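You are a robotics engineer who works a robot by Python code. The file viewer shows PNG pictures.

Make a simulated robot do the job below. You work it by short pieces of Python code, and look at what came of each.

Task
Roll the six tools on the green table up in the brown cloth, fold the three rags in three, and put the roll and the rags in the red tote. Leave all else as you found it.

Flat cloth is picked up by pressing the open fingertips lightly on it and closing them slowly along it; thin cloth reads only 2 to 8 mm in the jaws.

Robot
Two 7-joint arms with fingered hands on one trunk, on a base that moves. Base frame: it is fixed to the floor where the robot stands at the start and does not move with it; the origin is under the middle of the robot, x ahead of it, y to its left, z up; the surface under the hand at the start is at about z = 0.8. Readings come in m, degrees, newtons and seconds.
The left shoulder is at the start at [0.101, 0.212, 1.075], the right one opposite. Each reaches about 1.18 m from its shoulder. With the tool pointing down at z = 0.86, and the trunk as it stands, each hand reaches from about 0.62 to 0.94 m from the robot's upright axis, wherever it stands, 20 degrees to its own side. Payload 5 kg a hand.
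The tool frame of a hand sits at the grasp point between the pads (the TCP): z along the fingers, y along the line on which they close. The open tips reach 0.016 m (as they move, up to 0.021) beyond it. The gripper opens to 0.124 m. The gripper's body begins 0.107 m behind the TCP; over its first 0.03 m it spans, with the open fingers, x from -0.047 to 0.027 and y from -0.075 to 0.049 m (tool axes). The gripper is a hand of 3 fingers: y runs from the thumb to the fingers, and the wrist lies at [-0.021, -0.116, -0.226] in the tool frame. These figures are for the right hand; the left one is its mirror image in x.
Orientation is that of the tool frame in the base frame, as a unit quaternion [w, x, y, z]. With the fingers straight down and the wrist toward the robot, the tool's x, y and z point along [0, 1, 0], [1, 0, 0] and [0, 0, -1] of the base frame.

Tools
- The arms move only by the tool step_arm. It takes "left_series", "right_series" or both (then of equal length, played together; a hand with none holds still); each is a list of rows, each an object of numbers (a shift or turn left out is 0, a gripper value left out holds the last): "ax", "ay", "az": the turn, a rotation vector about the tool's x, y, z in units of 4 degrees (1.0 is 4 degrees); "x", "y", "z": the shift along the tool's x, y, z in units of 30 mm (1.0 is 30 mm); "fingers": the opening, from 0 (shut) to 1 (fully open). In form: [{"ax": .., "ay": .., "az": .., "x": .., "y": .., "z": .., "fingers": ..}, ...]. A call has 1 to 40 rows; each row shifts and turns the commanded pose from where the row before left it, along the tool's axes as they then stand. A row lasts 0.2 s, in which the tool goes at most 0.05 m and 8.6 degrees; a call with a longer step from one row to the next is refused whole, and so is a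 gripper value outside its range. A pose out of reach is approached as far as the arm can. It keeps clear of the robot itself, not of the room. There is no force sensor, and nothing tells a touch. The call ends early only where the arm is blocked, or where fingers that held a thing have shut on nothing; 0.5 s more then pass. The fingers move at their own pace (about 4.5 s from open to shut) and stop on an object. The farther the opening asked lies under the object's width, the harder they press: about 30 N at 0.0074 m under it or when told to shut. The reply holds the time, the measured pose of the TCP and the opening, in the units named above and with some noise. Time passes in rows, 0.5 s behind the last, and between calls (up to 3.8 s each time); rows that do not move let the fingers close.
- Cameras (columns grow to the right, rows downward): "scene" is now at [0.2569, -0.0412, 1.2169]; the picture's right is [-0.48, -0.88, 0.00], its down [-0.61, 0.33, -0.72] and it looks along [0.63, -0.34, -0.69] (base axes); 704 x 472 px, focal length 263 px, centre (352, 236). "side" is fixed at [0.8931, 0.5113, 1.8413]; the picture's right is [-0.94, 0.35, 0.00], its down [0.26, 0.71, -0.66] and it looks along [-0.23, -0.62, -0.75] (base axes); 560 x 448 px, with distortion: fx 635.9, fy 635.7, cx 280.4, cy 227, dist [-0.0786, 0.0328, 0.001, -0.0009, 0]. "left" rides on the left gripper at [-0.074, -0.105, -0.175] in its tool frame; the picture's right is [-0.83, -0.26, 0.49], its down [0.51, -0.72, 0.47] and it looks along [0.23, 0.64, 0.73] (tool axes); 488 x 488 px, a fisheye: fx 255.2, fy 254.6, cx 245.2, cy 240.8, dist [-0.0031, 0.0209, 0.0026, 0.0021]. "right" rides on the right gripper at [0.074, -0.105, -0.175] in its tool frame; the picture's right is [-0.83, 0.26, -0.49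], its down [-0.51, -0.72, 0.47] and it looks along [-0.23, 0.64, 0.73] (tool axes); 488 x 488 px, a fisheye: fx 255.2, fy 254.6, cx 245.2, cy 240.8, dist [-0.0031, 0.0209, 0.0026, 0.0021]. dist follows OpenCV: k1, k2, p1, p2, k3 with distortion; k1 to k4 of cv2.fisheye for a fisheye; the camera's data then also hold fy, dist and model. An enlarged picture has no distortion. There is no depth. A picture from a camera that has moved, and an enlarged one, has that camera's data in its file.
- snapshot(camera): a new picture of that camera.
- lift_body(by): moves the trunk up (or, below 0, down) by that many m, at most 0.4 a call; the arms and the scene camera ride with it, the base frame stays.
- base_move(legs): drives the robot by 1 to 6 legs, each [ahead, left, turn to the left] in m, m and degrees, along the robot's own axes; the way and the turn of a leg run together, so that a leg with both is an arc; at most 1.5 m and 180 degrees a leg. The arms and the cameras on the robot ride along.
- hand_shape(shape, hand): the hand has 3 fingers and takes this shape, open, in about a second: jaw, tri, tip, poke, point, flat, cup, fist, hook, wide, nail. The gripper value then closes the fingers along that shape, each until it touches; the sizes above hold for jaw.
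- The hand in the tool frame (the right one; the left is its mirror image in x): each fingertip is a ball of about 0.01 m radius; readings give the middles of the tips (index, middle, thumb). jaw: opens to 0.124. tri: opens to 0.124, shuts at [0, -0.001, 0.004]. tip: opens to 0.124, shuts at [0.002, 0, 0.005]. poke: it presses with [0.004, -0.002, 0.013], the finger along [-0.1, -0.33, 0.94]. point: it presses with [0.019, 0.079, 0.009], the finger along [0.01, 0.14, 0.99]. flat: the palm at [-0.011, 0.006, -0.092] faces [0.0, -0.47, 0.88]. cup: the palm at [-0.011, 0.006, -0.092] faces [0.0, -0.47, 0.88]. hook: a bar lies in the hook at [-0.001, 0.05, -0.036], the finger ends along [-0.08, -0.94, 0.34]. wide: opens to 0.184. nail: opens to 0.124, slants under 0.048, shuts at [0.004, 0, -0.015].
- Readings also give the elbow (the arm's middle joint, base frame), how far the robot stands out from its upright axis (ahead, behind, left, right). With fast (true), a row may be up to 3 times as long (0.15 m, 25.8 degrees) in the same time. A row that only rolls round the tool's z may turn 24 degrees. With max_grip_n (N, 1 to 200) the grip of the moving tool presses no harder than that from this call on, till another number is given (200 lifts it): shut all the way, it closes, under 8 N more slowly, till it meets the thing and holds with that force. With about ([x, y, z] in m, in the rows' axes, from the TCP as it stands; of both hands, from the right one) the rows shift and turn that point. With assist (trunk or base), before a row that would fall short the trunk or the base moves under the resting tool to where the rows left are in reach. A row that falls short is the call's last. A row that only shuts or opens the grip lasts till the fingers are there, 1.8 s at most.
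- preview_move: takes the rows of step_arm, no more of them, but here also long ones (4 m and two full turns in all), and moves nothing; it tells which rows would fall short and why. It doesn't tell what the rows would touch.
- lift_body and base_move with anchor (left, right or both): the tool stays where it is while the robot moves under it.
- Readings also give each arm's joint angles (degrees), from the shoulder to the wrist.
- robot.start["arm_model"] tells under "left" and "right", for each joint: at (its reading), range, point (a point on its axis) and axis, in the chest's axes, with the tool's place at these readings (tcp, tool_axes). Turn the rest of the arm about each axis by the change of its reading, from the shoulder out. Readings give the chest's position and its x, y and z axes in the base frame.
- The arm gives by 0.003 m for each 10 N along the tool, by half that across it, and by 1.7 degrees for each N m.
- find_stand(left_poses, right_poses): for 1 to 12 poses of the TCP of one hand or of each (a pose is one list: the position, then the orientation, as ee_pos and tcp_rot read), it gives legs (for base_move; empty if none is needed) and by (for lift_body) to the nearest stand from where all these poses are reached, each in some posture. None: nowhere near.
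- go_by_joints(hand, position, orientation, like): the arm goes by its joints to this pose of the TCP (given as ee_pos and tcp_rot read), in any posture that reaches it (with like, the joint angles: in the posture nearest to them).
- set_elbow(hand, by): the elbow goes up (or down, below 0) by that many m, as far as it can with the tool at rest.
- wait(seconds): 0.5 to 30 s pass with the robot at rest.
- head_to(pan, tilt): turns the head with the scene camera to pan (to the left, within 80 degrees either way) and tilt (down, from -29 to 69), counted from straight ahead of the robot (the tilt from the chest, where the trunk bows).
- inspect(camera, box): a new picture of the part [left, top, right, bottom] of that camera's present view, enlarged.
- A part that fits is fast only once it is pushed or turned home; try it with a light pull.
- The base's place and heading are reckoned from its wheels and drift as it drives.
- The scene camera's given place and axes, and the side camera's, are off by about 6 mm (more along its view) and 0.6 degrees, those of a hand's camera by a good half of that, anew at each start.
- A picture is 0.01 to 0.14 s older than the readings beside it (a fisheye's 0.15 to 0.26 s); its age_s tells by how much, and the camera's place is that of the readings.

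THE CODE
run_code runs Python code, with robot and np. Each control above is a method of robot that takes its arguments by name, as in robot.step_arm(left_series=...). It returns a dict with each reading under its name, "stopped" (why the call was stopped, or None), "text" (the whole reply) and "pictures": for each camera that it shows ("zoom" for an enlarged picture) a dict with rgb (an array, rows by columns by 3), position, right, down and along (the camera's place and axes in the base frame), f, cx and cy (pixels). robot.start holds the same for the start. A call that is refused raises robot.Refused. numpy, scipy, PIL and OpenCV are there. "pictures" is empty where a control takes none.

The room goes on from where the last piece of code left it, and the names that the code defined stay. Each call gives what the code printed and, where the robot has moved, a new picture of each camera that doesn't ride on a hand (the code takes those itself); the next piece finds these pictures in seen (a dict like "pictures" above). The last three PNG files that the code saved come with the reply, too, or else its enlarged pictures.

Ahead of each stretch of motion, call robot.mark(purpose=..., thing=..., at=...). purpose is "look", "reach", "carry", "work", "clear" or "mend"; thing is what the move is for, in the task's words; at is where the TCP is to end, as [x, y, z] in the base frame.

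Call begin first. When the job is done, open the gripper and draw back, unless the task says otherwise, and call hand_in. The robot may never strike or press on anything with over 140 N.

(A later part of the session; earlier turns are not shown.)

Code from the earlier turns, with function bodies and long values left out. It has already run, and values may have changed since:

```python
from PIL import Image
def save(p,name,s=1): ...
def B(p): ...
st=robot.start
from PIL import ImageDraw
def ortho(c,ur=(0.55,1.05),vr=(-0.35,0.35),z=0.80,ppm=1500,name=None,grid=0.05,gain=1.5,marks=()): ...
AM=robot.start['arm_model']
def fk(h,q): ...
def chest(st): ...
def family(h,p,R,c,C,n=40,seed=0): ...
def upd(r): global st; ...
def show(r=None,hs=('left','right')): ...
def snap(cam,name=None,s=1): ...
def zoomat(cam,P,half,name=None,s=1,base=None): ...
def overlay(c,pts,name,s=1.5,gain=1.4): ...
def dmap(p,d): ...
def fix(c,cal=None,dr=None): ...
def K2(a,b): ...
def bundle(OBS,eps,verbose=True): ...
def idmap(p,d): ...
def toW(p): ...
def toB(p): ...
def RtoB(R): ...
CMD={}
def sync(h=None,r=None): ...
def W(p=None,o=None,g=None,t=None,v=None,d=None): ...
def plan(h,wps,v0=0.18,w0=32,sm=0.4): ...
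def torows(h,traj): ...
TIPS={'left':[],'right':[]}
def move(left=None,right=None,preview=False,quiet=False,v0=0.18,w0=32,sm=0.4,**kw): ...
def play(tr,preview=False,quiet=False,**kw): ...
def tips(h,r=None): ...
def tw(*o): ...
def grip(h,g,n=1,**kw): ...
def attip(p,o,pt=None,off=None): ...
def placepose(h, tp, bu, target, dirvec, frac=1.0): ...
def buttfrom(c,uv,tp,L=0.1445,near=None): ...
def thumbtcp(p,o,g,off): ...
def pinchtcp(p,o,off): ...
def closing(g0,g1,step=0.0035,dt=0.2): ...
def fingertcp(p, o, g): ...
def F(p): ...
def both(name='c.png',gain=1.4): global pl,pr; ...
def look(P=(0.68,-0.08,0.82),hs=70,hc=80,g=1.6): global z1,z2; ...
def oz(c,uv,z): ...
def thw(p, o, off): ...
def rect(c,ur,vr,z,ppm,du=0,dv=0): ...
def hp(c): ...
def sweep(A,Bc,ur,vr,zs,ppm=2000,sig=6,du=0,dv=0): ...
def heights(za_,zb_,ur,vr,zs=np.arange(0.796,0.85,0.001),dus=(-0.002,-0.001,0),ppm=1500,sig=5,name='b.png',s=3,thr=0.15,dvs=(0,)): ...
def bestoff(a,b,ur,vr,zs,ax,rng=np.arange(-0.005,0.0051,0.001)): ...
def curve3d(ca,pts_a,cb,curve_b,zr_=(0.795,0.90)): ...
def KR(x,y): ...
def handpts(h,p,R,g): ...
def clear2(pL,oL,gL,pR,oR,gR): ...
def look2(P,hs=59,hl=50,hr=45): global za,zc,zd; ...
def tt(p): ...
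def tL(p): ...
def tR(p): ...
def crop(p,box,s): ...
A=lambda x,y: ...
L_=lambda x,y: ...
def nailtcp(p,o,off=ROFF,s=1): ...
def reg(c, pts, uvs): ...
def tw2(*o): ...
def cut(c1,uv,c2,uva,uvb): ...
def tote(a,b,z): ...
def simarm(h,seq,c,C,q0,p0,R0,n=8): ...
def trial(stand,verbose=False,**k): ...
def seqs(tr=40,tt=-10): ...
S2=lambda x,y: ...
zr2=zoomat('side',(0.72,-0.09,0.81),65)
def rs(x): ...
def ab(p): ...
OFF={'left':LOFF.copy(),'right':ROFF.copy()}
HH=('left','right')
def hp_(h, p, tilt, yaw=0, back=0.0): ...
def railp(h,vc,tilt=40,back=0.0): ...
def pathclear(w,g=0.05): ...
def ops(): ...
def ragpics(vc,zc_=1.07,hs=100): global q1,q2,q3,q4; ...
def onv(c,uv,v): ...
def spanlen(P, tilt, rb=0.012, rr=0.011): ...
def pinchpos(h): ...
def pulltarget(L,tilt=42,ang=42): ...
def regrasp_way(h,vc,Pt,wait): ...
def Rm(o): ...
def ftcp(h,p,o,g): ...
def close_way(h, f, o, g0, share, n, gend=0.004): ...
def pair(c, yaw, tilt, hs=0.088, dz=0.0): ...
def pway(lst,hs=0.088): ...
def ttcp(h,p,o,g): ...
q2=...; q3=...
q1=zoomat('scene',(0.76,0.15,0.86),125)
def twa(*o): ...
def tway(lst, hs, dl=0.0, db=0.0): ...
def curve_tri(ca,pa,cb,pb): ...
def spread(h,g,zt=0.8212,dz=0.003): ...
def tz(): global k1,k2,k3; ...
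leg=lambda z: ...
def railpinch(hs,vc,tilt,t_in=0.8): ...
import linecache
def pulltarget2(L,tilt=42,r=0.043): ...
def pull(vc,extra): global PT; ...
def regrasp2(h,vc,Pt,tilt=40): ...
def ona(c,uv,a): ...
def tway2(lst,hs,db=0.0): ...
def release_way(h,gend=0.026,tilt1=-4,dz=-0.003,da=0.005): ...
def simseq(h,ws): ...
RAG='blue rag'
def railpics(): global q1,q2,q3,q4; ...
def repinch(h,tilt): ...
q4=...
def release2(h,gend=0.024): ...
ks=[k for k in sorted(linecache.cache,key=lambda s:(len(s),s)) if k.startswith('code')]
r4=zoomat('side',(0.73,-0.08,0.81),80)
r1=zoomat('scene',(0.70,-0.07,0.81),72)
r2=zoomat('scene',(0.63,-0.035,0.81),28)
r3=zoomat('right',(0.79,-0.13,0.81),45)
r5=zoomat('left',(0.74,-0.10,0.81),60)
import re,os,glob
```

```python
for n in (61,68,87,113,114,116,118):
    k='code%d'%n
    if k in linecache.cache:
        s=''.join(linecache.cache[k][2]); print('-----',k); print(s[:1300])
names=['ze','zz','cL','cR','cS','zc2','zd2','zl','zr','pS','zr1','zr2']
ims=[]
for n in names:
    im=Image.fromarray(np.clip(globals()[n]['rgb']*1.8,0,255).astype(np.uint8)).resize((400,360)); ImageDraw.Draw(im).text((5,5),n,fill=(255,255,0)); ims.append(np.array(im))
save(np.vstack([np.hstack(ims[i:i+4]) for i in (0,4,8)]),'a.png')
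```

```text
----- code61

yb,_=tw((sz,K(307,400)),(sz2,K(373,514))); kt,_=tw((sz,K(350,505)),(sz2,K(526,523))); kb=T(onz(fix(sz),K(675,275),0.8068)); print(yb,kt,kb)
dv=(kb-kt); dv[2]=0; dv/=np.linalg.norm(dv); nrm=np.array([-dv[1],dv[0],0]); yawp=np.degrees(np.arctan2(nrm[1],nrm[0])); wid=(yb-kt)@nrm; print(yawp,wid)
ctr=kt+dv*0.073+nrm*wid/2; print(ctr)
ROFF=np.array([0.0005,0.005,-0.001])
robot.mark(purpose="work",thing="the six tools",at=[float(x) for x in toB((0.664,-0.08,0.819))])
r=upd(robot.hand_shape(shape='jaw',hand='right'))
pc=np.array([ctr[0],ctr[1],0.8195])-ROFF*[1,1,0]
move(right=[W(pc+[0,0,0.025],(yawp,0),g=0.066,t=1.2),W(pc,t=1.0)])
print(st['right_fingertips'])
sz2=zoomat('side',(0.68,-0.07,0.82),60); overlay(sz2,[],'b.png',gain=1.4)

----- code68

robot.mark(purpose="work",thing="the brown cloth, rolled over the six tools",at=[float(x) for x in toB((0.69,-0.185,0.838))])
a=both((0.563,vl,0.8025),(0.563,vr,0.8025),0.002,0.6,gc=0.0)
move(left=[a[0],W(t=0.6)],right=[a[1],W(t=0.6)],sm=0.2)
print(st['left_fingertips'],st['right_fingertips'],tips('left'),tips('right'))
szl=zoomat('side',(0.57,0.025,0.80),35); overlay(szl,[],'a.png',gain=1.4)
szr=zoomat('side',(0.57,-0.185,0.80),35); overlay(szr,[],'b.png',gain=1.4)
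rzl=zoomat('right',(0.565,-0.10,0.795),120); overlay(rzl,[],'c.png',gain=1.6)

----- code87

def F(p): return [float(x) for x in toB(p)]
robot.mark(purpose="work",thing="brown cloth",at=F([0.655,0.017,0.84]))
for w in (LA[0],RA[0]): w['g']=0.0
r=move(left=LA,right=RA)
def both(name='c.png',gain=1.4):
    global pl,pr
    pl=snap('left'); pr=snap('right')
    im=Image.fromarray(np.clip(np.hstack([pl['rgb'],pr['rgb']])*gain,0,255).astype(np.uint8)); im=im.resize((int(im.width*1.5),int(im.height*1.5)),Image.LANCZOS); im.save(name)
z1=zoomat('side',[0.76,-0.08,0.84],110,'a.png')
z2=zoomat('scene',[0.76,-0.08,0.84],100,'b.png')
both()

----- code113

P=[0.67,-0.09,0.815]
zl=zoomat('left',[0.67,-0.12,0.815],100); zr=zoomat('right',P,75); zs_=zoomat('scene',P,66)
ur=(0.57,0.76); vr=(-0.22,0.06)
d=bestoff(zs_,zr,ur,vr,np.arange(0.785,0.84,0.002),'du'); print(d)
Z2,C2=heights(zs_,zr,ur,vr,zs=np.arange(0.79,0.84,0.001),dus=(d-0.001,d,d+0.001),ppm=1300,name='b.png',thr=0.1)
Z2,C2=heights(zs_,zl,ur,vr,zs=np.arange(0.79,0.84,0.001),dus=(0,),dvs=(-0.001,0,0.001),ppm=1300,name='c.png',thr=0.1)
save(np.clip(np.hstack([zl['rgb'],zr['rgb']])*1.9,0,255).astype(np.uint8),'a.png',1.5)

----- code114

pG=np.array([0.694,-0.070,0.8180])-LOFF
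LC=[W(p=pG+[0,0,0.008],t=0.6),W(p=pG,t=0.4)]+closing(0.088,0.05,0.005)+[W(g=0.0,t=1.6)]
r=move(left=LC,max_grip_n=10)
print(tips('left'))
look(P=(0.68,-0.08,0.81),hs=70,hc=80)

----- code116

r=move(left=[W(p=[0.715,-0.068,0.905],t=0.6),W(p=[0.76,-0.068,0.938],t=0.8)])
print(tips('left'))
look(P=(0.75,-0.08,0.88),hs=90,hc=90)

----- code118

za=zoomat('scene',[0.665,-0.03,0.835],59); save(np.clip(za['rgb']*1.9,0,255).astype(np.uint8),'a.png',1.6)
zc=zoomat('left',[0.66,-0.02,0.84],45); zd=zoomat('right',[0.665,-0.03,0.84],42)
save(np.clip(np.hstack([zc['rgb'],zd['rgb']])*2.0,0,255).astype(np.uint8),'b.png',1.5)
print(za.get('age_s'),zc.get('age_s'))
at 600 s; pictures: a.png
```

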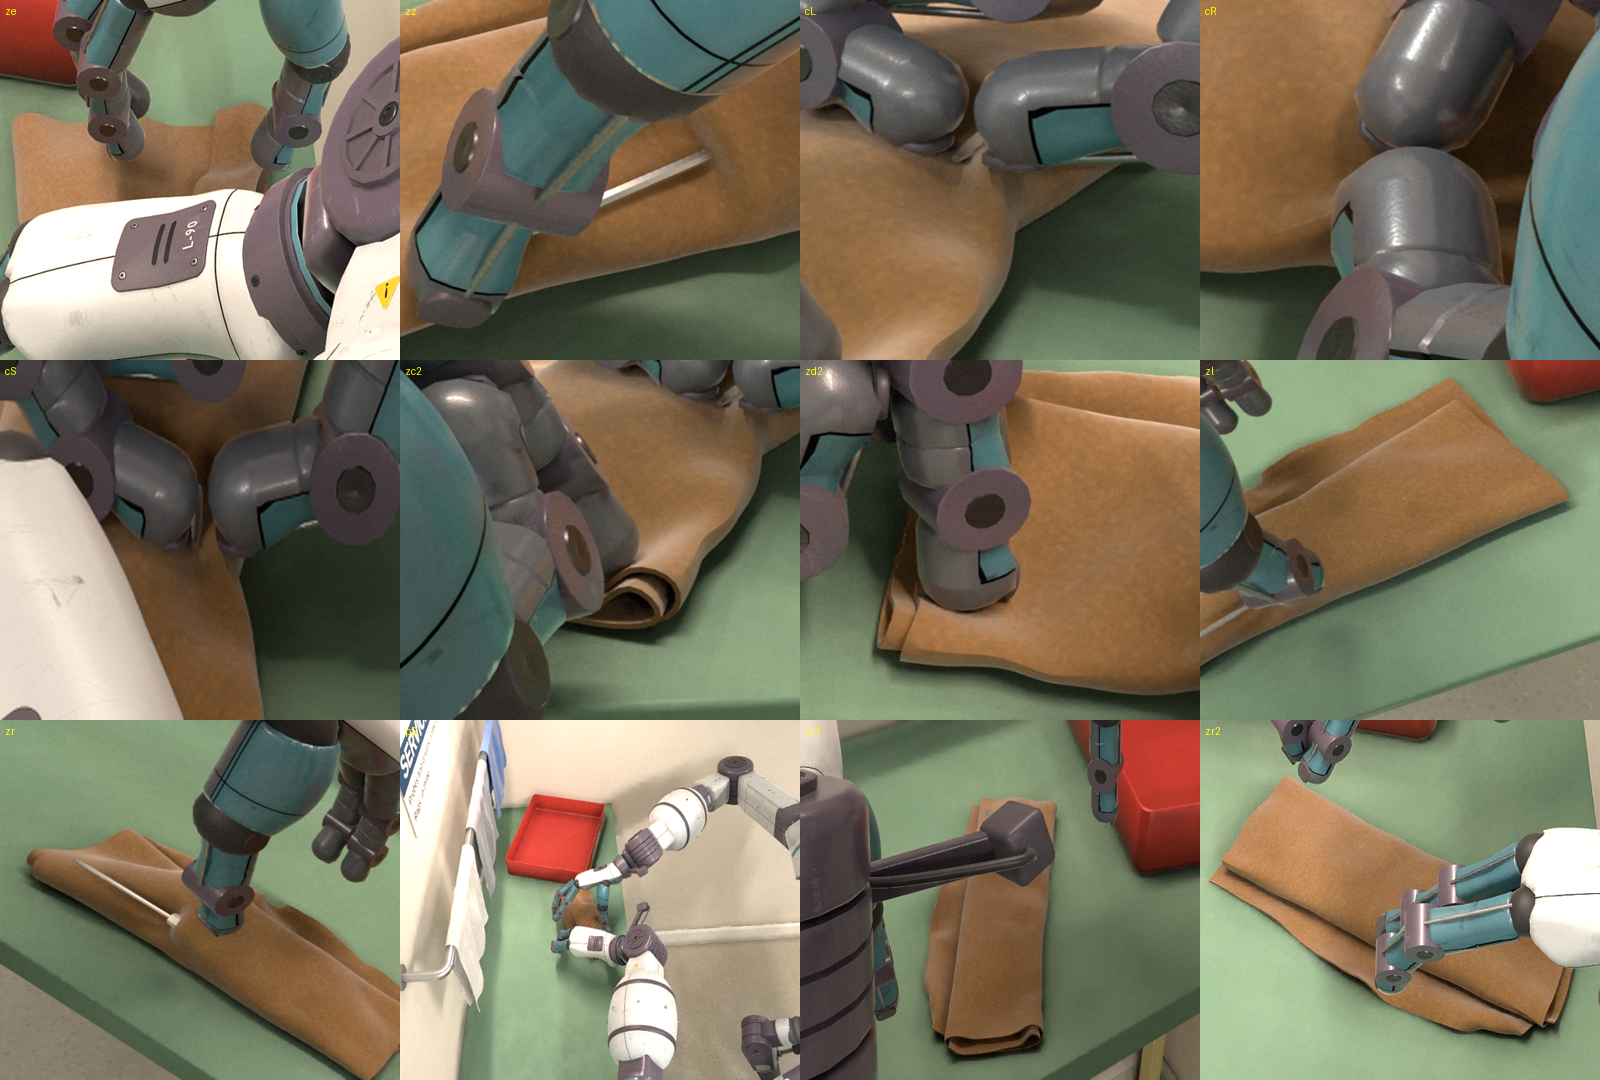

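```python
names=['sz','sz2','sz3','rz','rzb','sdz','szb','szd','szl','szr','rzl','sd2','sd3','ps','lz','Bc']
ims=[]
for n in names:
    im=Image.fromarray(np.clip(globals()[n]['rgb']*1.5,0,255).astype(np.uint8)).resize((400,330)); ImageDraw.Draw(im).text((5,5),n,fill=(255,255,0)); ims.append(np.array(im))
save(np.vstack([np.hstack(ims[i:i+4]) for i in (0,4,8,12)]),'a.png')
```

```text
at 600 s; pictures: a.png
```

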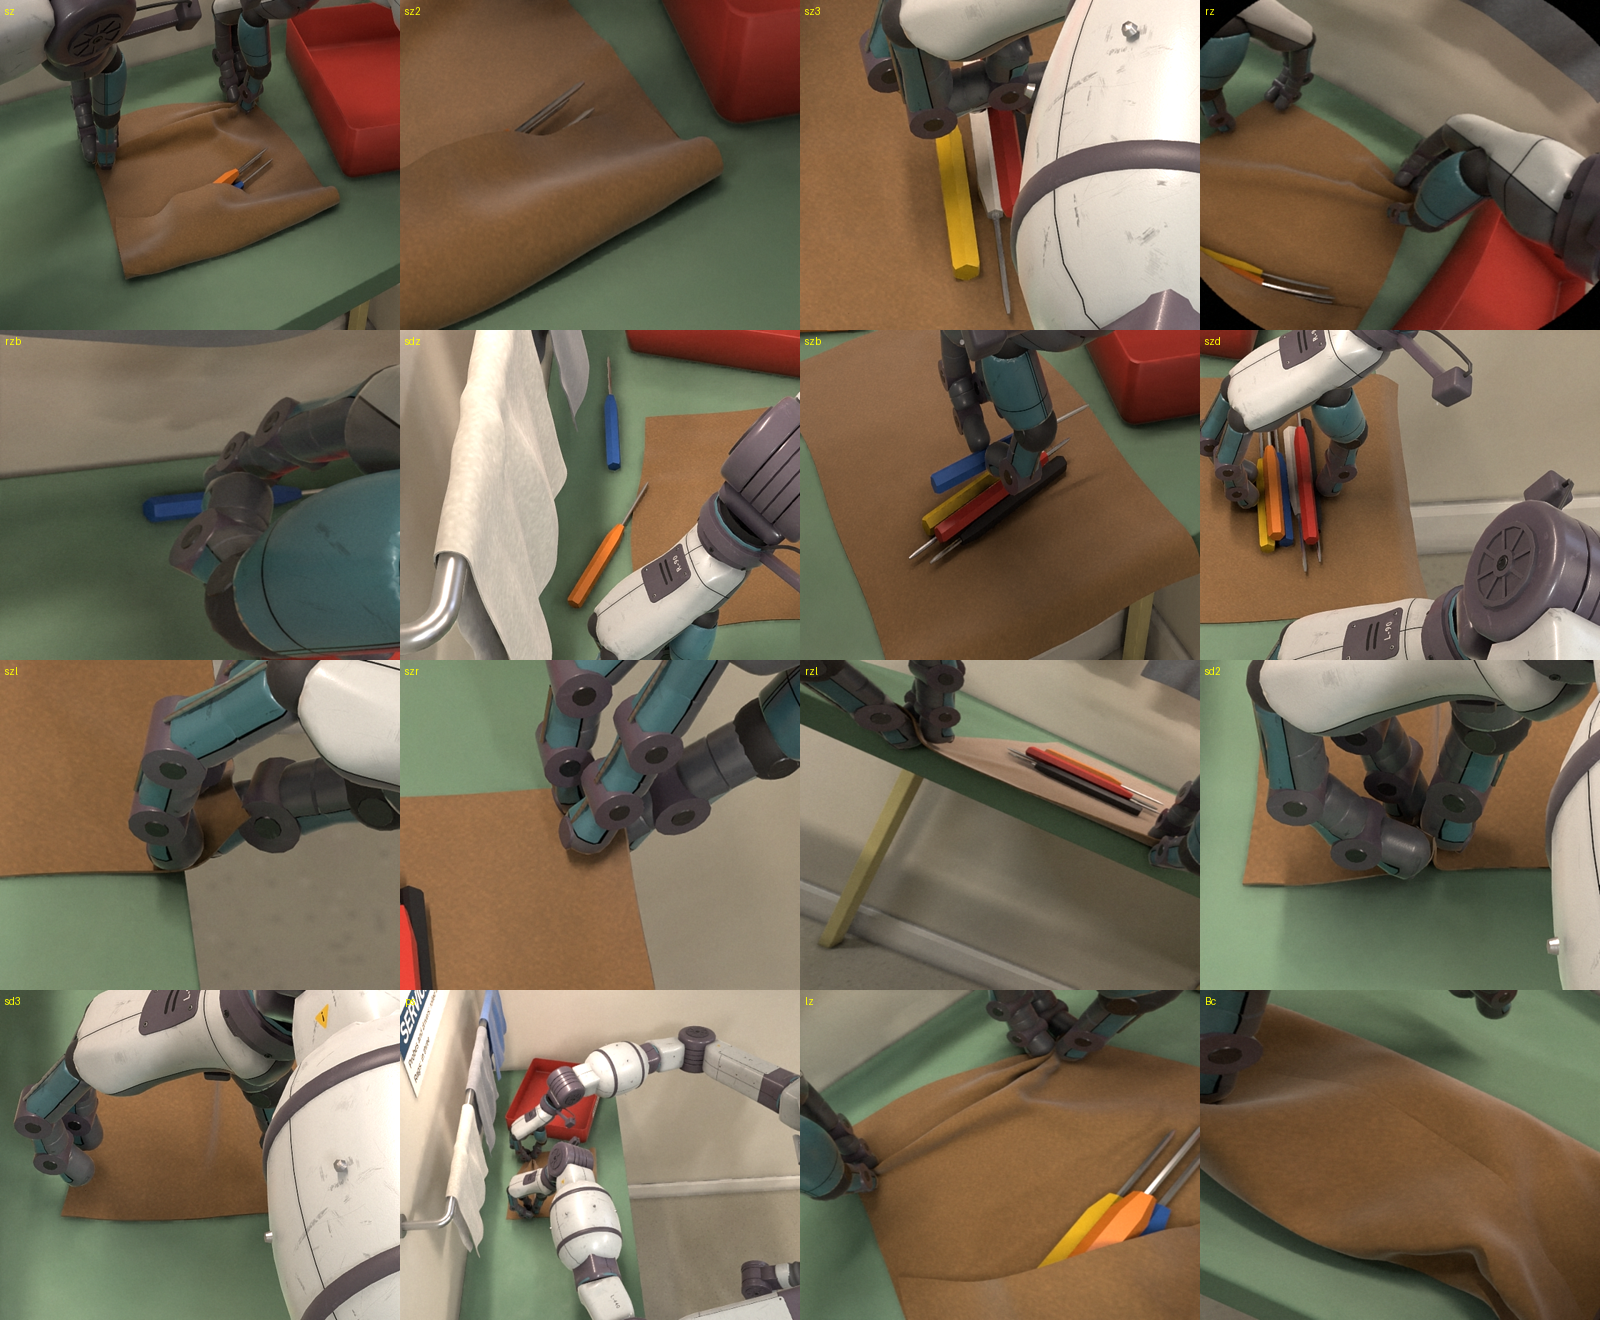

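```python
ortho(r1,(0.58,0.88),(-0.22,0.06),z=0.812,ppm=3000,name='a.png',grid=0.02,gain=2.2)
ortho(zr2,(0.58,0.88),(-0.22,0.06),z=0.812,ppm=3000,name='b.png',grid=0.02,gain=1.6)
print('R end far',tw((r1,A(531,54)),(r4,S2(192,338))),'R end near',tw((r1,A(768,52)),(r4,S2(338,168))),'tail R',tw((r1,A(505,72)),(r4,S2(162,379))))
print('L end',[oz(r1,A(*p),0.806) for p in ((377,657),(417,688),(480,718),(738,650))],'tail mid',[oz(r1,A(*p),0.804) for p in ((350,530),(370,390),(440,235))])
print(AM['left']['range'])
c,C=chest(st)
def reach(h,p,o,q0=None):
    q0=q0 or st[h+'_joint angles']; pp,R,_,_=fk(h,q0)
    x=simarm(h,[(0,np.array(p)+[0,0,0.08],o),(1,p,o)],c,C,q0,c+C@pp,C@R)[-1]
    return x[1].round(0),x[2].round(2),np.round(x[4][:2],3)
for yaw in (30,45,58):
    for tilt,lean in ((0,0),(0,-12),(0,-22),(10,-15),(-10,-15)):
        print(yaw,tilt,lean,reach('left',(0.64,-0.04,0.818),(yaw,tilt,lean)))
for o in ((58,0,0),(58,0,8)): print('R',o,reach('right',(0.815,-0.14,0.818),o))
```

```text
R end far (array([ 0.842 , -0.1282,  0.8112]), array([0.0004, 0.0004])) R end near (array([ 0.7983, -0.1962,  0.8111]), array([0.0008, 0.0008])) tail R (array([ 0.8522, -0.1222,  0.7994]), array([0.0004, 0.0004]))
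L end [array([0.6465, 0.0101, 0.806 ]), array([0.6329, 0.0055, 0.806 ]), array([ 0.6168, -0.0036,  0.806 ]), array([ 0.5993, -0.0648,  0.806 ])] tail mid [array([0.6889, 0.0001, 0.804 ]), array([ 0.7329, -0.0237,  0.804 ]), array([ 0.7823, -0.0672,  0.804 ])]
[[-66.0, 170.0], [-23.0, 147.0], [-147.0, 147.0], [2.0, 144.0], [-164.0, 164.0], [-115.0, 115.0], [-172.0, 172.0]]
30 0 0 (array([ 132.,   15., -100.,  116.,   71., -112.,  146.]), array([0.7 , 0.32, 1.12]), array([0.   , 0.387]))
30 0 -12 (array([ 130.,   19.,  -99.,  123.,   61., -110.,  153.]), array([0.7 , 0.35, 1.1 ]), array([0.   , 2.742]))
30 0 -22 (array([ 128.,   21.,  -99.,  128.,   52., -108.,  159.]), array([0.71, 0.37, 1.08]), array([0. , 4.4]))
30 10 -15 (array([ 135.,   14., -106.,  125.,   58., -113.,  159.]), array([0.7 , 0.31, 1.13]), array([0.   , 0.234]))
30 -10 -15 (array([ 128.,   24.,  -95.,  124.,   63., -102.,  152.]), array([0.71, 0.4 , 1.08]), array([ 0.   , 10.084]))
45 0 0 (array([ 136.,   12., -103.,  112.,   82., -111.,  159.]), array([0.69, 0.3 , 1.14]), array([0.   , 0.423]))
45 0 -12 (array([ 133.,   14., -102.,  119.,   72., -112.,  168.]), array([0.7 , 0.32, 1.12]), array([0.   , 0.367]))
45 0 -22 (array([ 128.,   16.,  -99.,  124.,   60., -115.,  172.]), array([0.7 , 0.33, 1.08]), array([0.006, 0.   ]))
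45 10 -15 (array([ 137.,    9., -108.,  118.,   70., -115.,  172.]), array([0.69, 0.27, 1.15]), array([0.004, 0.   ]))
45 -10 -15 (array([ 126.,   21.,  -93.,  121.,   67., -110.,  166.]), array([0.71, 0.37, 1.07]), array([0.   , 2.075]))
58 0 0 (array([ 138.,   10., -105.,  107.,   91., -111.,  170.]), array([0.69, 0.28, 1.16]), array([0.  , 0.47]))
58 0 -12 (array([ 132.,   12., -100.,  114.,   78., -115.,  172.]), array([0.7 , 0.3 , 1.11]), array([0.037, 0.   ]))
58 0 -22 (array([ 128.,   13.,  -98.,  119.,   67., -115.,  172.]), array([0.7 , 0.3 , 1.08]), array([0.078, 0.   ]))
58 10 -15 (array([ 138.,    6., -109.,  113.,   80., -115.,  172.]), array([0.68, 0.25, 1.16]), array([0.058, 0.   ]))
58 -10 -15 (array([ 122.,   18.,  -90.,  118.,   70., -115.,  172.]), array([0.7 , 0.35, 1.04]), array([0.034, 0.   ]))
R (58, 0, 0) (array([116.,  43., -78.,  89., 102., -63., -34.]), array([ 0.37, -0.42,  1.01]), array([ 0.   , 47.498]))
R (58, 0, 8) (array([115.,  40., -77.,  83., 108., -68., -36.]), array([ 0.38, -0.41,  1.01]), array([ 0.   , 42.432]))
at 600 s; pictures: a.png, b.png
```

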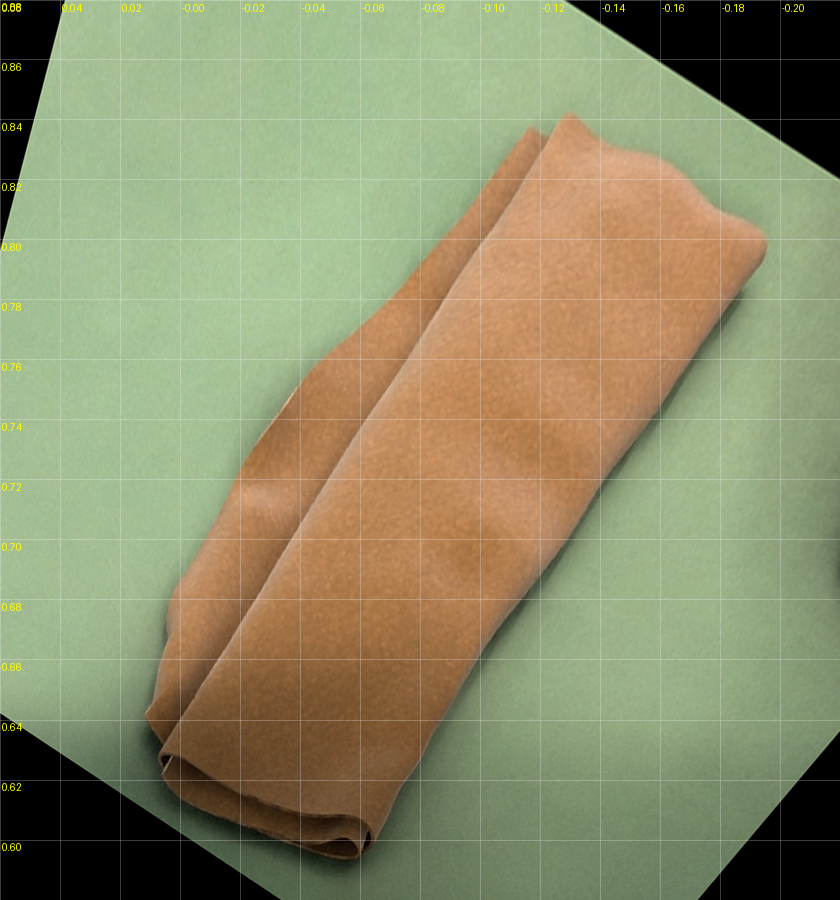

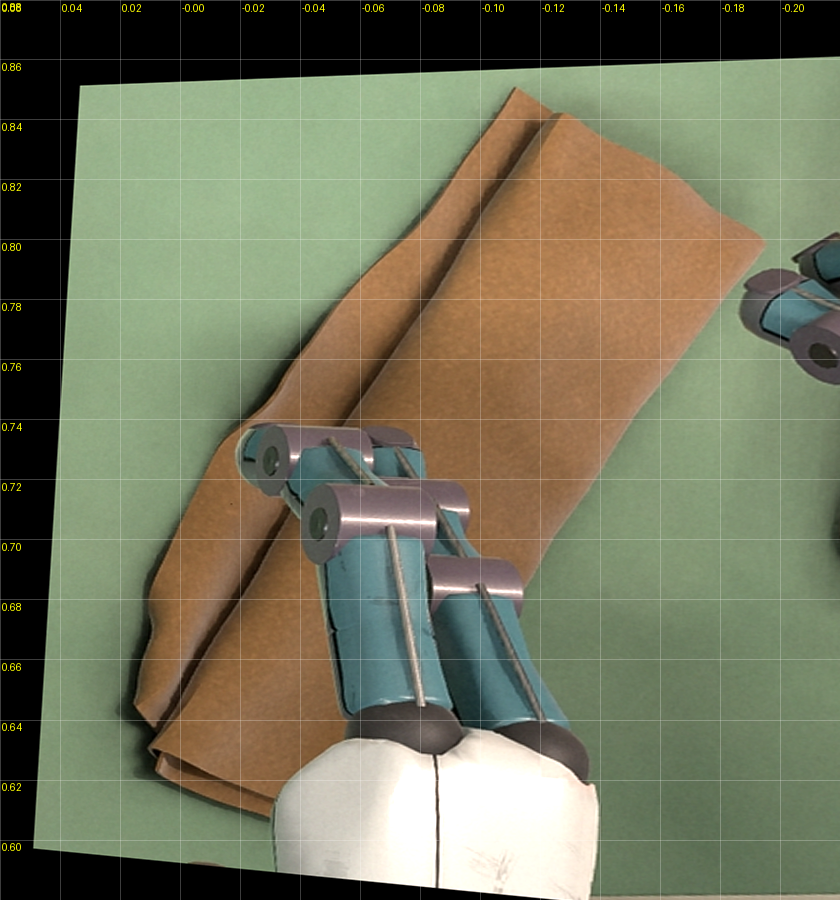

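```python
for h in TIPS:
    last=None
    for s,g,t in TIPS[h]:
        if s!='jaw' and (s,round(g,2))!=last: print(h,s,g,t); last=(s,round(g,2))
RO=np.array([0.612,-0.030]); ES=np.array([0.845,-0.534]); ET=np.array([0.534,0.845])
def roll(s,t,z): return np.r_[RO+s*ES+t*ET,z]
def rs(p): return np.r_[(p[:2]-RO)@ES,(p[:2]-RO)@ET,p[2]].round(4)
print('near edge',[rs(oz(r1,A(*p),0.809)) for p in ((738,640),(733,570),(730,490),(742,350),(752,240),(765,130),(770,60))])
print('far edge',[rs(oz(r1,A(*p),0.812)) for p in ((420,680),(435,590),(455,460),(475,340),(500,210),(522,100),(531,54))])
print('tail',[rs(oz(r1,A(*p),0.803)) for p in ((377,657),(366,580),(350,530),(365,420),(400,295),(450,215),(485,130),(505,72))])
for yaw in (40,46,52):
  for lean in (0,-6):
    wl=[W(d=[0,0,0.07]),W((0.68,-0.17,0.93),(15,0,-6)),W(roll(0.025,0,0.88),(yaw,0,lean)),W(roll(0.025,0,0.816))]
    wr=[W(d=[0,0,0.07]),W((0.74,-0.36,0.94),(20,0,2)),W(roll(0.235,0,0.89),(57,0,0)),W(roll(0.235,0,0.816))]
    print(yaw,lean); r=move(left=wl,right=wr,preview=True)
```

```text
left nail 0.0259 [[-0.0048, 0.0231, -0.0152], [0.0128, -0.0046, -0.0567], [-0.0031, -0.0228, -0.0161]]
left nail 0.0227 [[-0.0052, 0.0206, -0.0145], [0.0125, -0.0048, -0.0565], [-0.0031, -0.0228, -0.0161]]
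left nail 0.0042 [[-0.0064, 0.0114, -0.014], [0.0133, -0.0028, -0.0679], [-0.002, -0.0163, -0.0162]]
left nail 0.021 [[-0.0048, 0.0213, -0.0137], [0.0128, -0.005, -0.0571], [-0.0024, -0.0219, -0.0164]]
left nail 0.0024 [[-0.007, 0.0104, -0.0135], [0.0127, -0.0043, -0.0682], [-0.0028, -0.016, -0.0158]]
left nail 0.0227 [[-0.0055, 0.0212, -0.0136], [0.0129, -0.0051, -0.0568], [-0.0029, -0.0223, -0.0168]]
left nail 0.0038 [[-0.0077, 0.0107, -0.0132], [0.0116, -0.0032, -0.0679], [-0.0024, -0.0152, -0.0157]]
left nail 0.0217 [[-0.0046, 0.0206, -0.0137], [0.0119, -0.0038, -0.0567], [-0.0027, -0.0222, -0.0157]]
left poke 0.0 [[-0.0037, 0.0007, 0.0044], [0.0134, -0.0041, -0.0572], [-0.0079, -0.0039, -0.0501]]
right nail 0.0262 [[0.0046, 0.0238, -0.0146], [-0.0132, -0.0041, -0.0566], [0.0033, -0.0242, -0.0161]]
right nail 0.0206 [[0.0048, 0.0215, -0.0138], [-0.0131, -0.0049, -0.0573], [0.002, -0.0232, -0.0161]]
right nail 0.0035 [[0.0058, 0.0108, -0.0138], [-0.0125, -0.0024, -0.0686], [0.0023, -0.0162, -0.0165]]
right nail 0.0203 [[0.0058, 0.0208, -0.0149], [-0.0129, -0.0053, -0.0567], [0.0019, -0.0206, -0.0166]]
right point 0.0 [[0.0186, 0.0781, -0.0002], [-0.014, -0.0079, -0.0705], [0.023, 0.037, -0.0325]]
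right point 0.119 [[0.0191, 0.0786, -0.0018], [-0.014, -0.0079, -0.0705], [0.023, 0.037, -0.0325]]
right point 0.0 [[0.0194, 0.0769, 0.0014], [-0.014, -0.0079, -0.0705], [0.023, 0.037, -0.0325]]
right point 0.119 [[0.018, 0.0768, 0.0003], [-0.014, -0.0079, -0.0705], [0.023, 0.037, -0.0325]]
right nail 0.0234 [[0.0048, 0.021, -0.0139], [-0.0129, -0.0047, -0.0555], [0.0028, -0.0234, -0.0159]]
right nail 0.0053 [[0.0054, 0.0112, -0.0149], [-0.0135, -0.0039, -0.0695], [0.0028, -0.0158, -0.0164]]
right nail 0.0046 [[0.0054, 0.0112, -0.0149], [-0.0135, -0.0039, -0.0695], [0.0027, -0.0166, -0.0157]]
right nail 0.0234 [[0.005, 0.022, -0.0142], [-0.0137, -0.0037, -0.0566], [0.0029, -0.0238, -0.0161]]
right nail 0.0042 [[0.0059, 0.0102, -0.0145], [-0.0128, -0.0029, -0.0692], [0.0029, -0.0161, -0.0168]]
right nail 0.0238 [[0.0051, 0.0204, -0.0155], [-0.0136, -0.0045, -0.0568], [0.0027, -0.0229, -0.0162]]
right nail 0.0 [[0.0063, 0.0062, -0.0144], [-0.0133, -0.0025, -0.0707], [0.0031, -0.0091, -0.0161]]
right nail 0.0129 [[0.0051, 0.0183, -0.0135], [-0.0114, -0.0048, -0.0568], [0.0026, -0.0183, -0.017]]
near edge [array([ 0.0084, -0.0362,  0.809 ]), array([ 0.0297, -0.0344,  0.809 ]), array([ 0.056 , -0.0331,  0.809 ]), array([ 0.1075, -0.0352,  0.809 ]), array([ 0.1542, -0.0373,  0.809 ]), array([ 0.2075, -0.0407,  0.809 ]), array([ 0.2456, -0.042 ,  0.809 ])]
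far edge [array([-0.0036,  0.0395,  0.812 ]), array([0.0227, 0.0397, 0.812 ]), array([0.0652, 0.0406, 0.812 ]), array([0.1099, 0.0411, 0.812 ]), array([0.1659, 0.0405, 0.812 ]), array([0.2208, 0.0398, 0.812 ]), array([0.2462, 0.0396, 0.812 ])]
tail [array([0.01 , 0.053, 0.803]), array([0.0335, 0.0598, 0.803 ]), array([0.0498, 0.0668, 0.803 ]), array([0.0884, 0.0696, 0.803 ]), array([0.1384, 0.0678, 0.803 ]), array([0.1741, 0.0579, 0.803 ]), array([0.2164, 0.0522, 0.803 ]), array([0.2481, 0.0494, 0.803 ])]
40 0
18 rows; every row is in reach
left fingertips at the last pose, as now bent (base frame): [[0.618, -0.224, 0.81], [0.609, -0.202, 0.81], [0.574, -0.233, 0.812]]
right fingertips at the last pose, as now bent (base frame): [[0.743, -0.36, 0.81], [0.758, -0.378, 0.81], [0.714, -0.395, 0.812]]
40 -6
18 rows; every row is in reach
left fingertips at the last pose, as now bent (base frame): [[0.619, -0.224, 0.811], [0.609, -0.202, 0.809], [0.575, -0.233, 0.812]]
right fingertips at the last pose, as now bent (base frame): [[0.743, -0.36, 0.81], [0.758, -0.378, 0.81], [0.714, -0.395, 0.812]]
46 0
18 rows; every row is in reach
left fingertips at the last pose, as now bent (base frame): [[0.618, -0.221, 0.81], [0.606, -0.2, 0.81], [0.575, -0.235, 0.812]]
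right fingertips at the last pose, as now bent (base frame): [[0.743, -0.36, 0.81], [0.758, -0.378, 0.81], [0.714, -0.395, 0.812]]
46 -6
18 rows; every row is in reach
left fingertips at the last pose, as now bent (base frame): [[0.619, -0.222, 0.811], [0.607, -0.201, 0.809], [0.576, -0.235, 0.812]]
right fingertips at the last pose, as now bent (base frame): [[0.743, -0.36, 0.81], [0.758, -0.378, 0.81], [0.714, -0.395, 0.812]]
52 0
18 rows; every row is in reach
left fingertips at the last pose, as now bent (base frame): [[0.618, -0.219, 0.81], [0.604, -0.199, 0.81], [0.577, -0.237, 0.812]]
right fingertips at the last pose, as now bent (base frame): [[0.743, -0.36, 0.81], [0.758, -0.378, 0.81], [0.714, -0.395, 0.812]]
52 -6
18 rows; every row is in reach
left fingertips at the last pose, as now bent (base frame): [[0.618, -0.219, 0.811], [0.605, -0.2, 0.809], [0.577, -0.237, 0.812]]
right fingertips at the last pose, as now bent (base frame): [[0.743, -0.36, 0.81], [0.758, -0.378, 0.81], [0.714, -0.395, 0.812]]
at 600 s; pictures: scene, side
```

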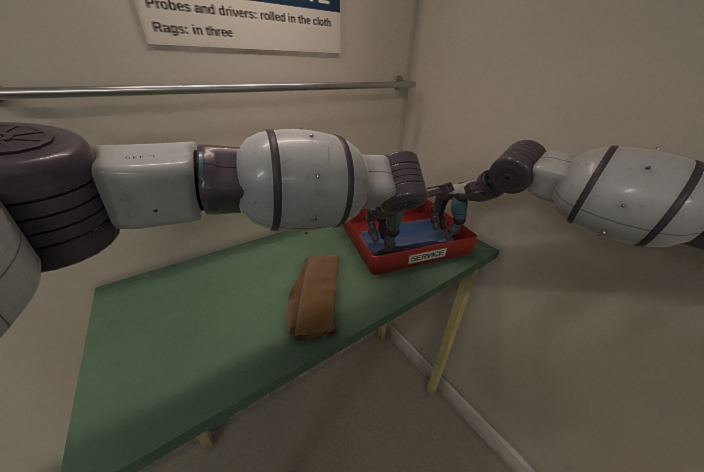

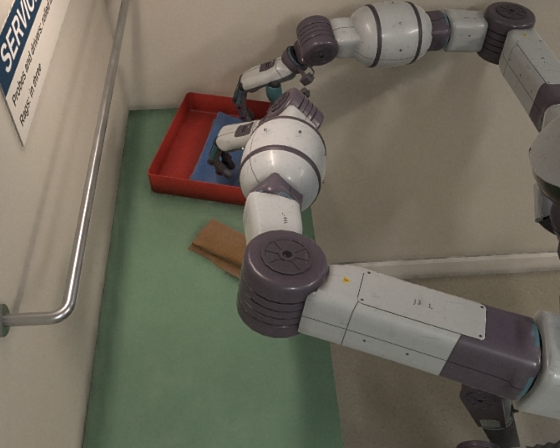

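```python
oL=(48,0,0); oR=(57,0,0); GO=0.089
def rtcp(h,s,t,z,o): return roll(s,t,z)-Rm(o)@np.array([0.002 if h=='right' else 0,0,0.004])-OFF[h]
robot.mark(purpose='clear',thing=RAG,at=F(toW(CMD['left'][0])+[0,0,0.06]))
move(left=[W(d=[0,0,0.06],t=0.7)],right=[W(d=[0,0,0.06],t=0.7)],quiet=True)
robot.mark(purpose='reach',thing='roll of tools in the brown cloth',at=F(rtcp('left',0.025,0.005,0.8135,oL)))
r=upd(robot.hand_shape(shape='tip',hand='right')); print(r['right_fingertips'],r['right_opening'])
w={'left':[W((0.675,-0.165,0.93),(16,2,-4),g=GO,t=1.2),W(rtcp('left',0.025,0.005,0.885,oL),oL,t=1.2),W(rtcp('left',0.025,0.005,0.85,oL),t=0.5)],
   'right':[W((0.755,-0.352,0.935),(21,2,2),g=GO,t=1.2),W(rtcp('right',0.234,0.0,0.895,oR),oR,t=1.2),W(rtcp('right',0.234,0.0,0.85,oR),t=0.5)]}
print(pathclear(w,0.1)); r=move(**w,preview=True)
if 'every row is in reach' in r['text'] and pathclear(w,0.1)>0.01:
    move(**w)
    for h in HH: print(h,[rs(p) for p in tips(h)+OFF[h]],st[h+'_fingertips'])
def rollpics(P=None):
    global q1,q2,q3,q4
    P=roll(0.12,0,0.82) if P is None else P
    q1=zoomat('scene',P,85); save(np.clip(q1['rgb']*2.2,0,255).astype(np.uint8),'a.png',1.6)
    q2=zoomat('left',P,150); q3=zoomat('right',P,150)
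    save(np.clip(np.hstack([q2['rgb'],q3['rgb']])*1.7,0,255).astype(np.uint8),'b.png',1.5)
    q4=zoomat('side',P,85); save(np.clip(q4['rgb']*1.6,0,255).astype(np.uint8),'c.png',2)
rollpics()
```

```text
[[-0.0001, 0.0713, 0.0025], [-0.013, -0.0052, -0.0532], [0.0006, -0.0715, 0.0026]] 0.1123
0.016
17 rows; every row is in reach
left fingertips at the last pose, as now bent (base frame): [[0.62, -0.214, 0.848], [0.607, -0.194, 0.848], [0.577, -0.229, 0.85]]
right fingertips at the last pose, as now bent (base frame): [[0.784, -0.339, 0.851], [0.735, -0.399, 0.908], [0.675, -0.432, 0.852]]
left err mm [ 2.   0.2 -1.1] deg [-0.1  0.1  0. ]
right err mm [-0.9  0.6 -0.9] deg [0.  0.  0.2]
left tcp [ 0.6349 -0.0372  0.8529] y [0.67 0.74 0.  ] z [ 0.  0. -1.] open 0.0878 q [146.7, 9.8, -109.0, 111.6, 92.1, -104.4, 161.7] elbow [0.673 0.287 1.228]
right tcp [ 0.81   -0.1608  0.8541] y [0.55 0.84 0.  ] z [ 0.  0. -1.] open 0.0914 q [117.6, 44.2, -76.1, 89.1, 102.9, -65.8, -33.4] elbow [ 0.356 -0.432  1.026]
t 605.9 base [0.1217, 0.1734, -34.0] chest [0.1928, 0.128, 1.0875] []
left [array([0.0444, 0.0579, 0.8481]), array([0.0204, 0.0626, 0.8474]), array([ 0.0167, -0.0476,  0.849 ])] [[-0.0089, 0.0539, 0.0049], [0.0156, 0.0545, 0.0056], [0.0006, -0.0548, 0.0038]]
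right [array([0.2353, 0.0536, 0.8481]), array([ 0.2481, -0.0048,  0.9107]), array([ 0.2338, -0.0549,  0.8488])] [[0.0002, 0.0536, 0.005], [-0.0135, -0.0046, -0.0576], [0.0, -0.0549, 0.0043]]
at 606 s; pictures: scene, side, a.png, b.png, c.png
```

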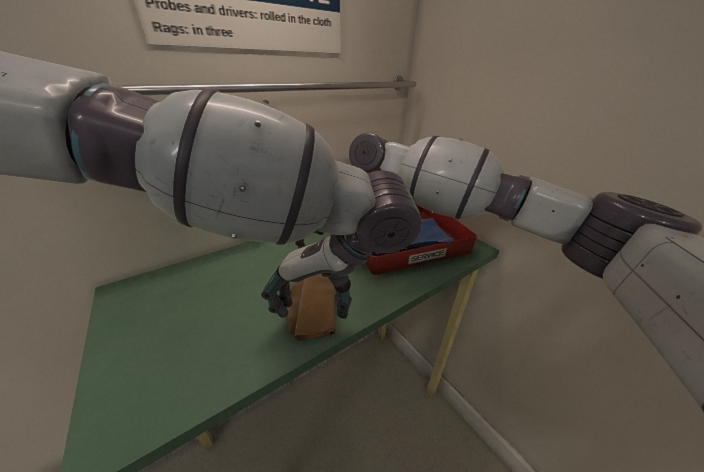

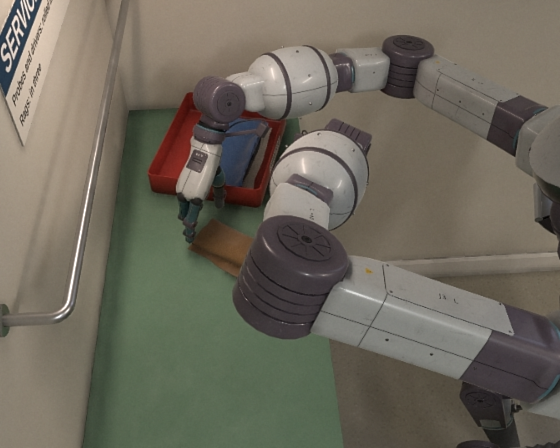

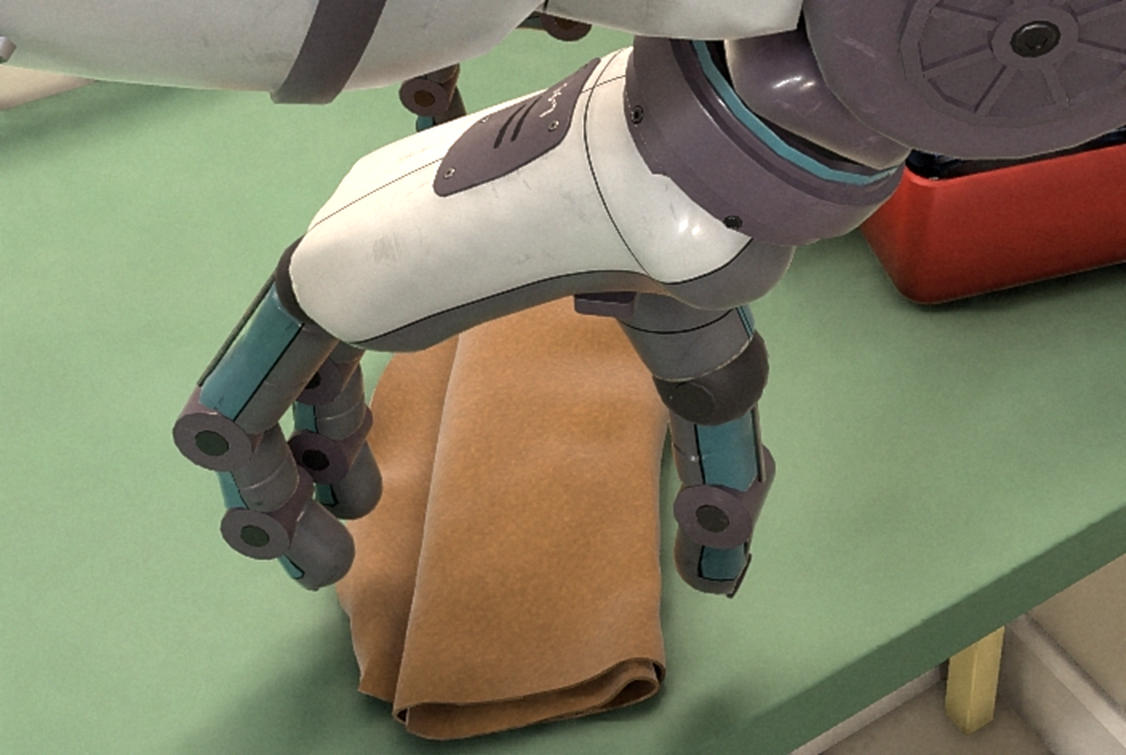

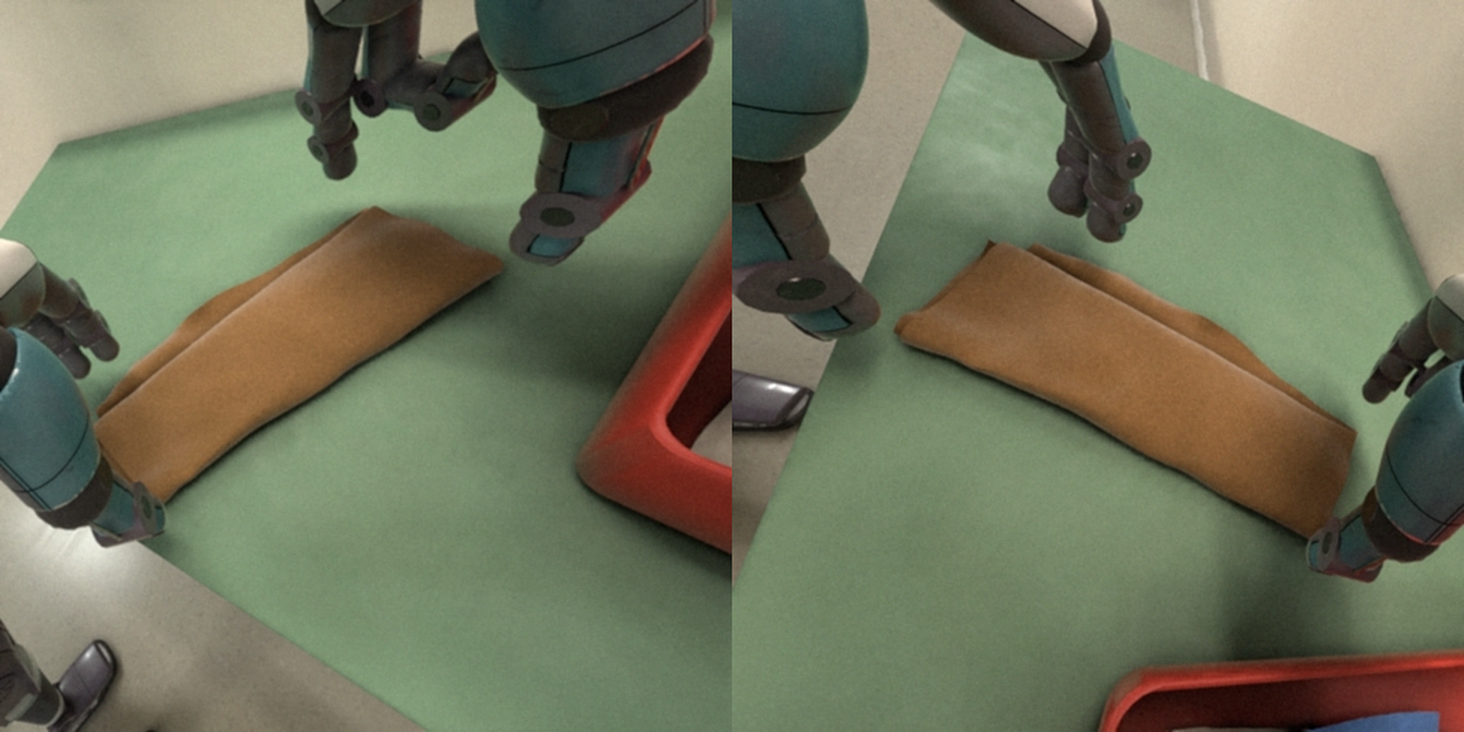

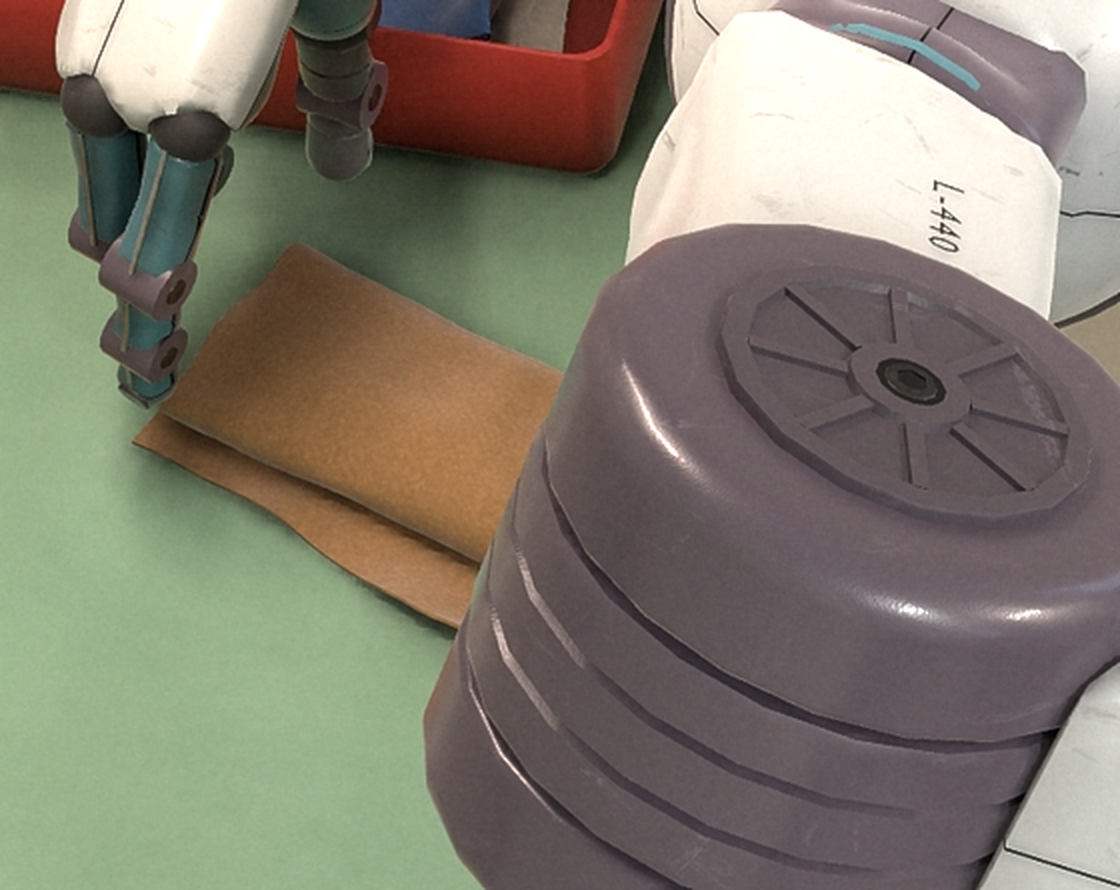

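```python
def twr(*o):
    p,e=tw(*o); return rs(p),round(float(e.max()),4)
print('R far',twr((q2,L_(375,208)),(q4,S2(158,411))),'R near',twr((q2,L_(503,265)),(q4,S2(298,243))),'R tail',rs(oz(q4,S2(133,441),0.801)))
print('R far (r cam)',twr((q3,KR(1356,433)),(q4,S2(158,411))))
print('R index',twr((q2,L_(339,163)),(q4,S2(147,385))),twr((q3,KR(1378,388)),(q4,S2(147,385))),'R thumb',twr((q2,L_(533,243)),(q4,S2(338,152))))
print('L far',twr((q1,A(395,715)),(q3,KR(990,243))),'L near',twr((q1,A(660,680)),(q3,KR(898,330))),'L tail',twr((q1,A(360,690)),(q3,KR(1035,246))))
print('L thumb',twr((q1,A(712,562)),(q3,KR(852,312))),'L mid',twr((q1,A(322,556)),(q3,KR(1068,196))),'L idx',twr((q1,A(352,490)),(q3,KR(1107,222))))
z1=zoomat('right',roll(0.235,0,0.81),60); z2=zoomat('left',roll(0.225,0,0.81),45)
save(np.clip(np.hstack([z2['rgb'],z1['rgb']])*2.0,0,255).astype(np.uint8),'b.png',1.5)
```

```text
R far (array([0.2435, 0.0441, 0.8113]), 0.0016) R near (array([ 0.2405, -0.0361,  0.8148]), 0.0027) R tail [0.2512 0.0512 0.801 ]
R far (r cam) (array([0.2492, 0.0384, 0.8034]), 0.0006)
R index (array([0.2323, 0.0611, 0.8495]), 0.0005) (array([0.2388, 0.0553, 0.8414]), 0.0011) R thumb (array([ 0.2291, -0.0488,  0.8516]), 0.0037)
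L far (array([-0.0063,  0.0345,  0.8081]), 0.0058) L near (array([ 0.0075, -0.0366,  0.8065]), 0.0019) L tail (array([0.0059, 0.0486, 0.8045]), 0.0038)
L thumb (array([ 0.0186, -0.0512,  0.8439]), 0.0011) L mid (array([0.0203, 0.0589, 0.8459]), 0.0018) L idx (array([0.0448, 0.0552, 0.847 ]), 0.001)
at 606 s; pictures: b.png
```

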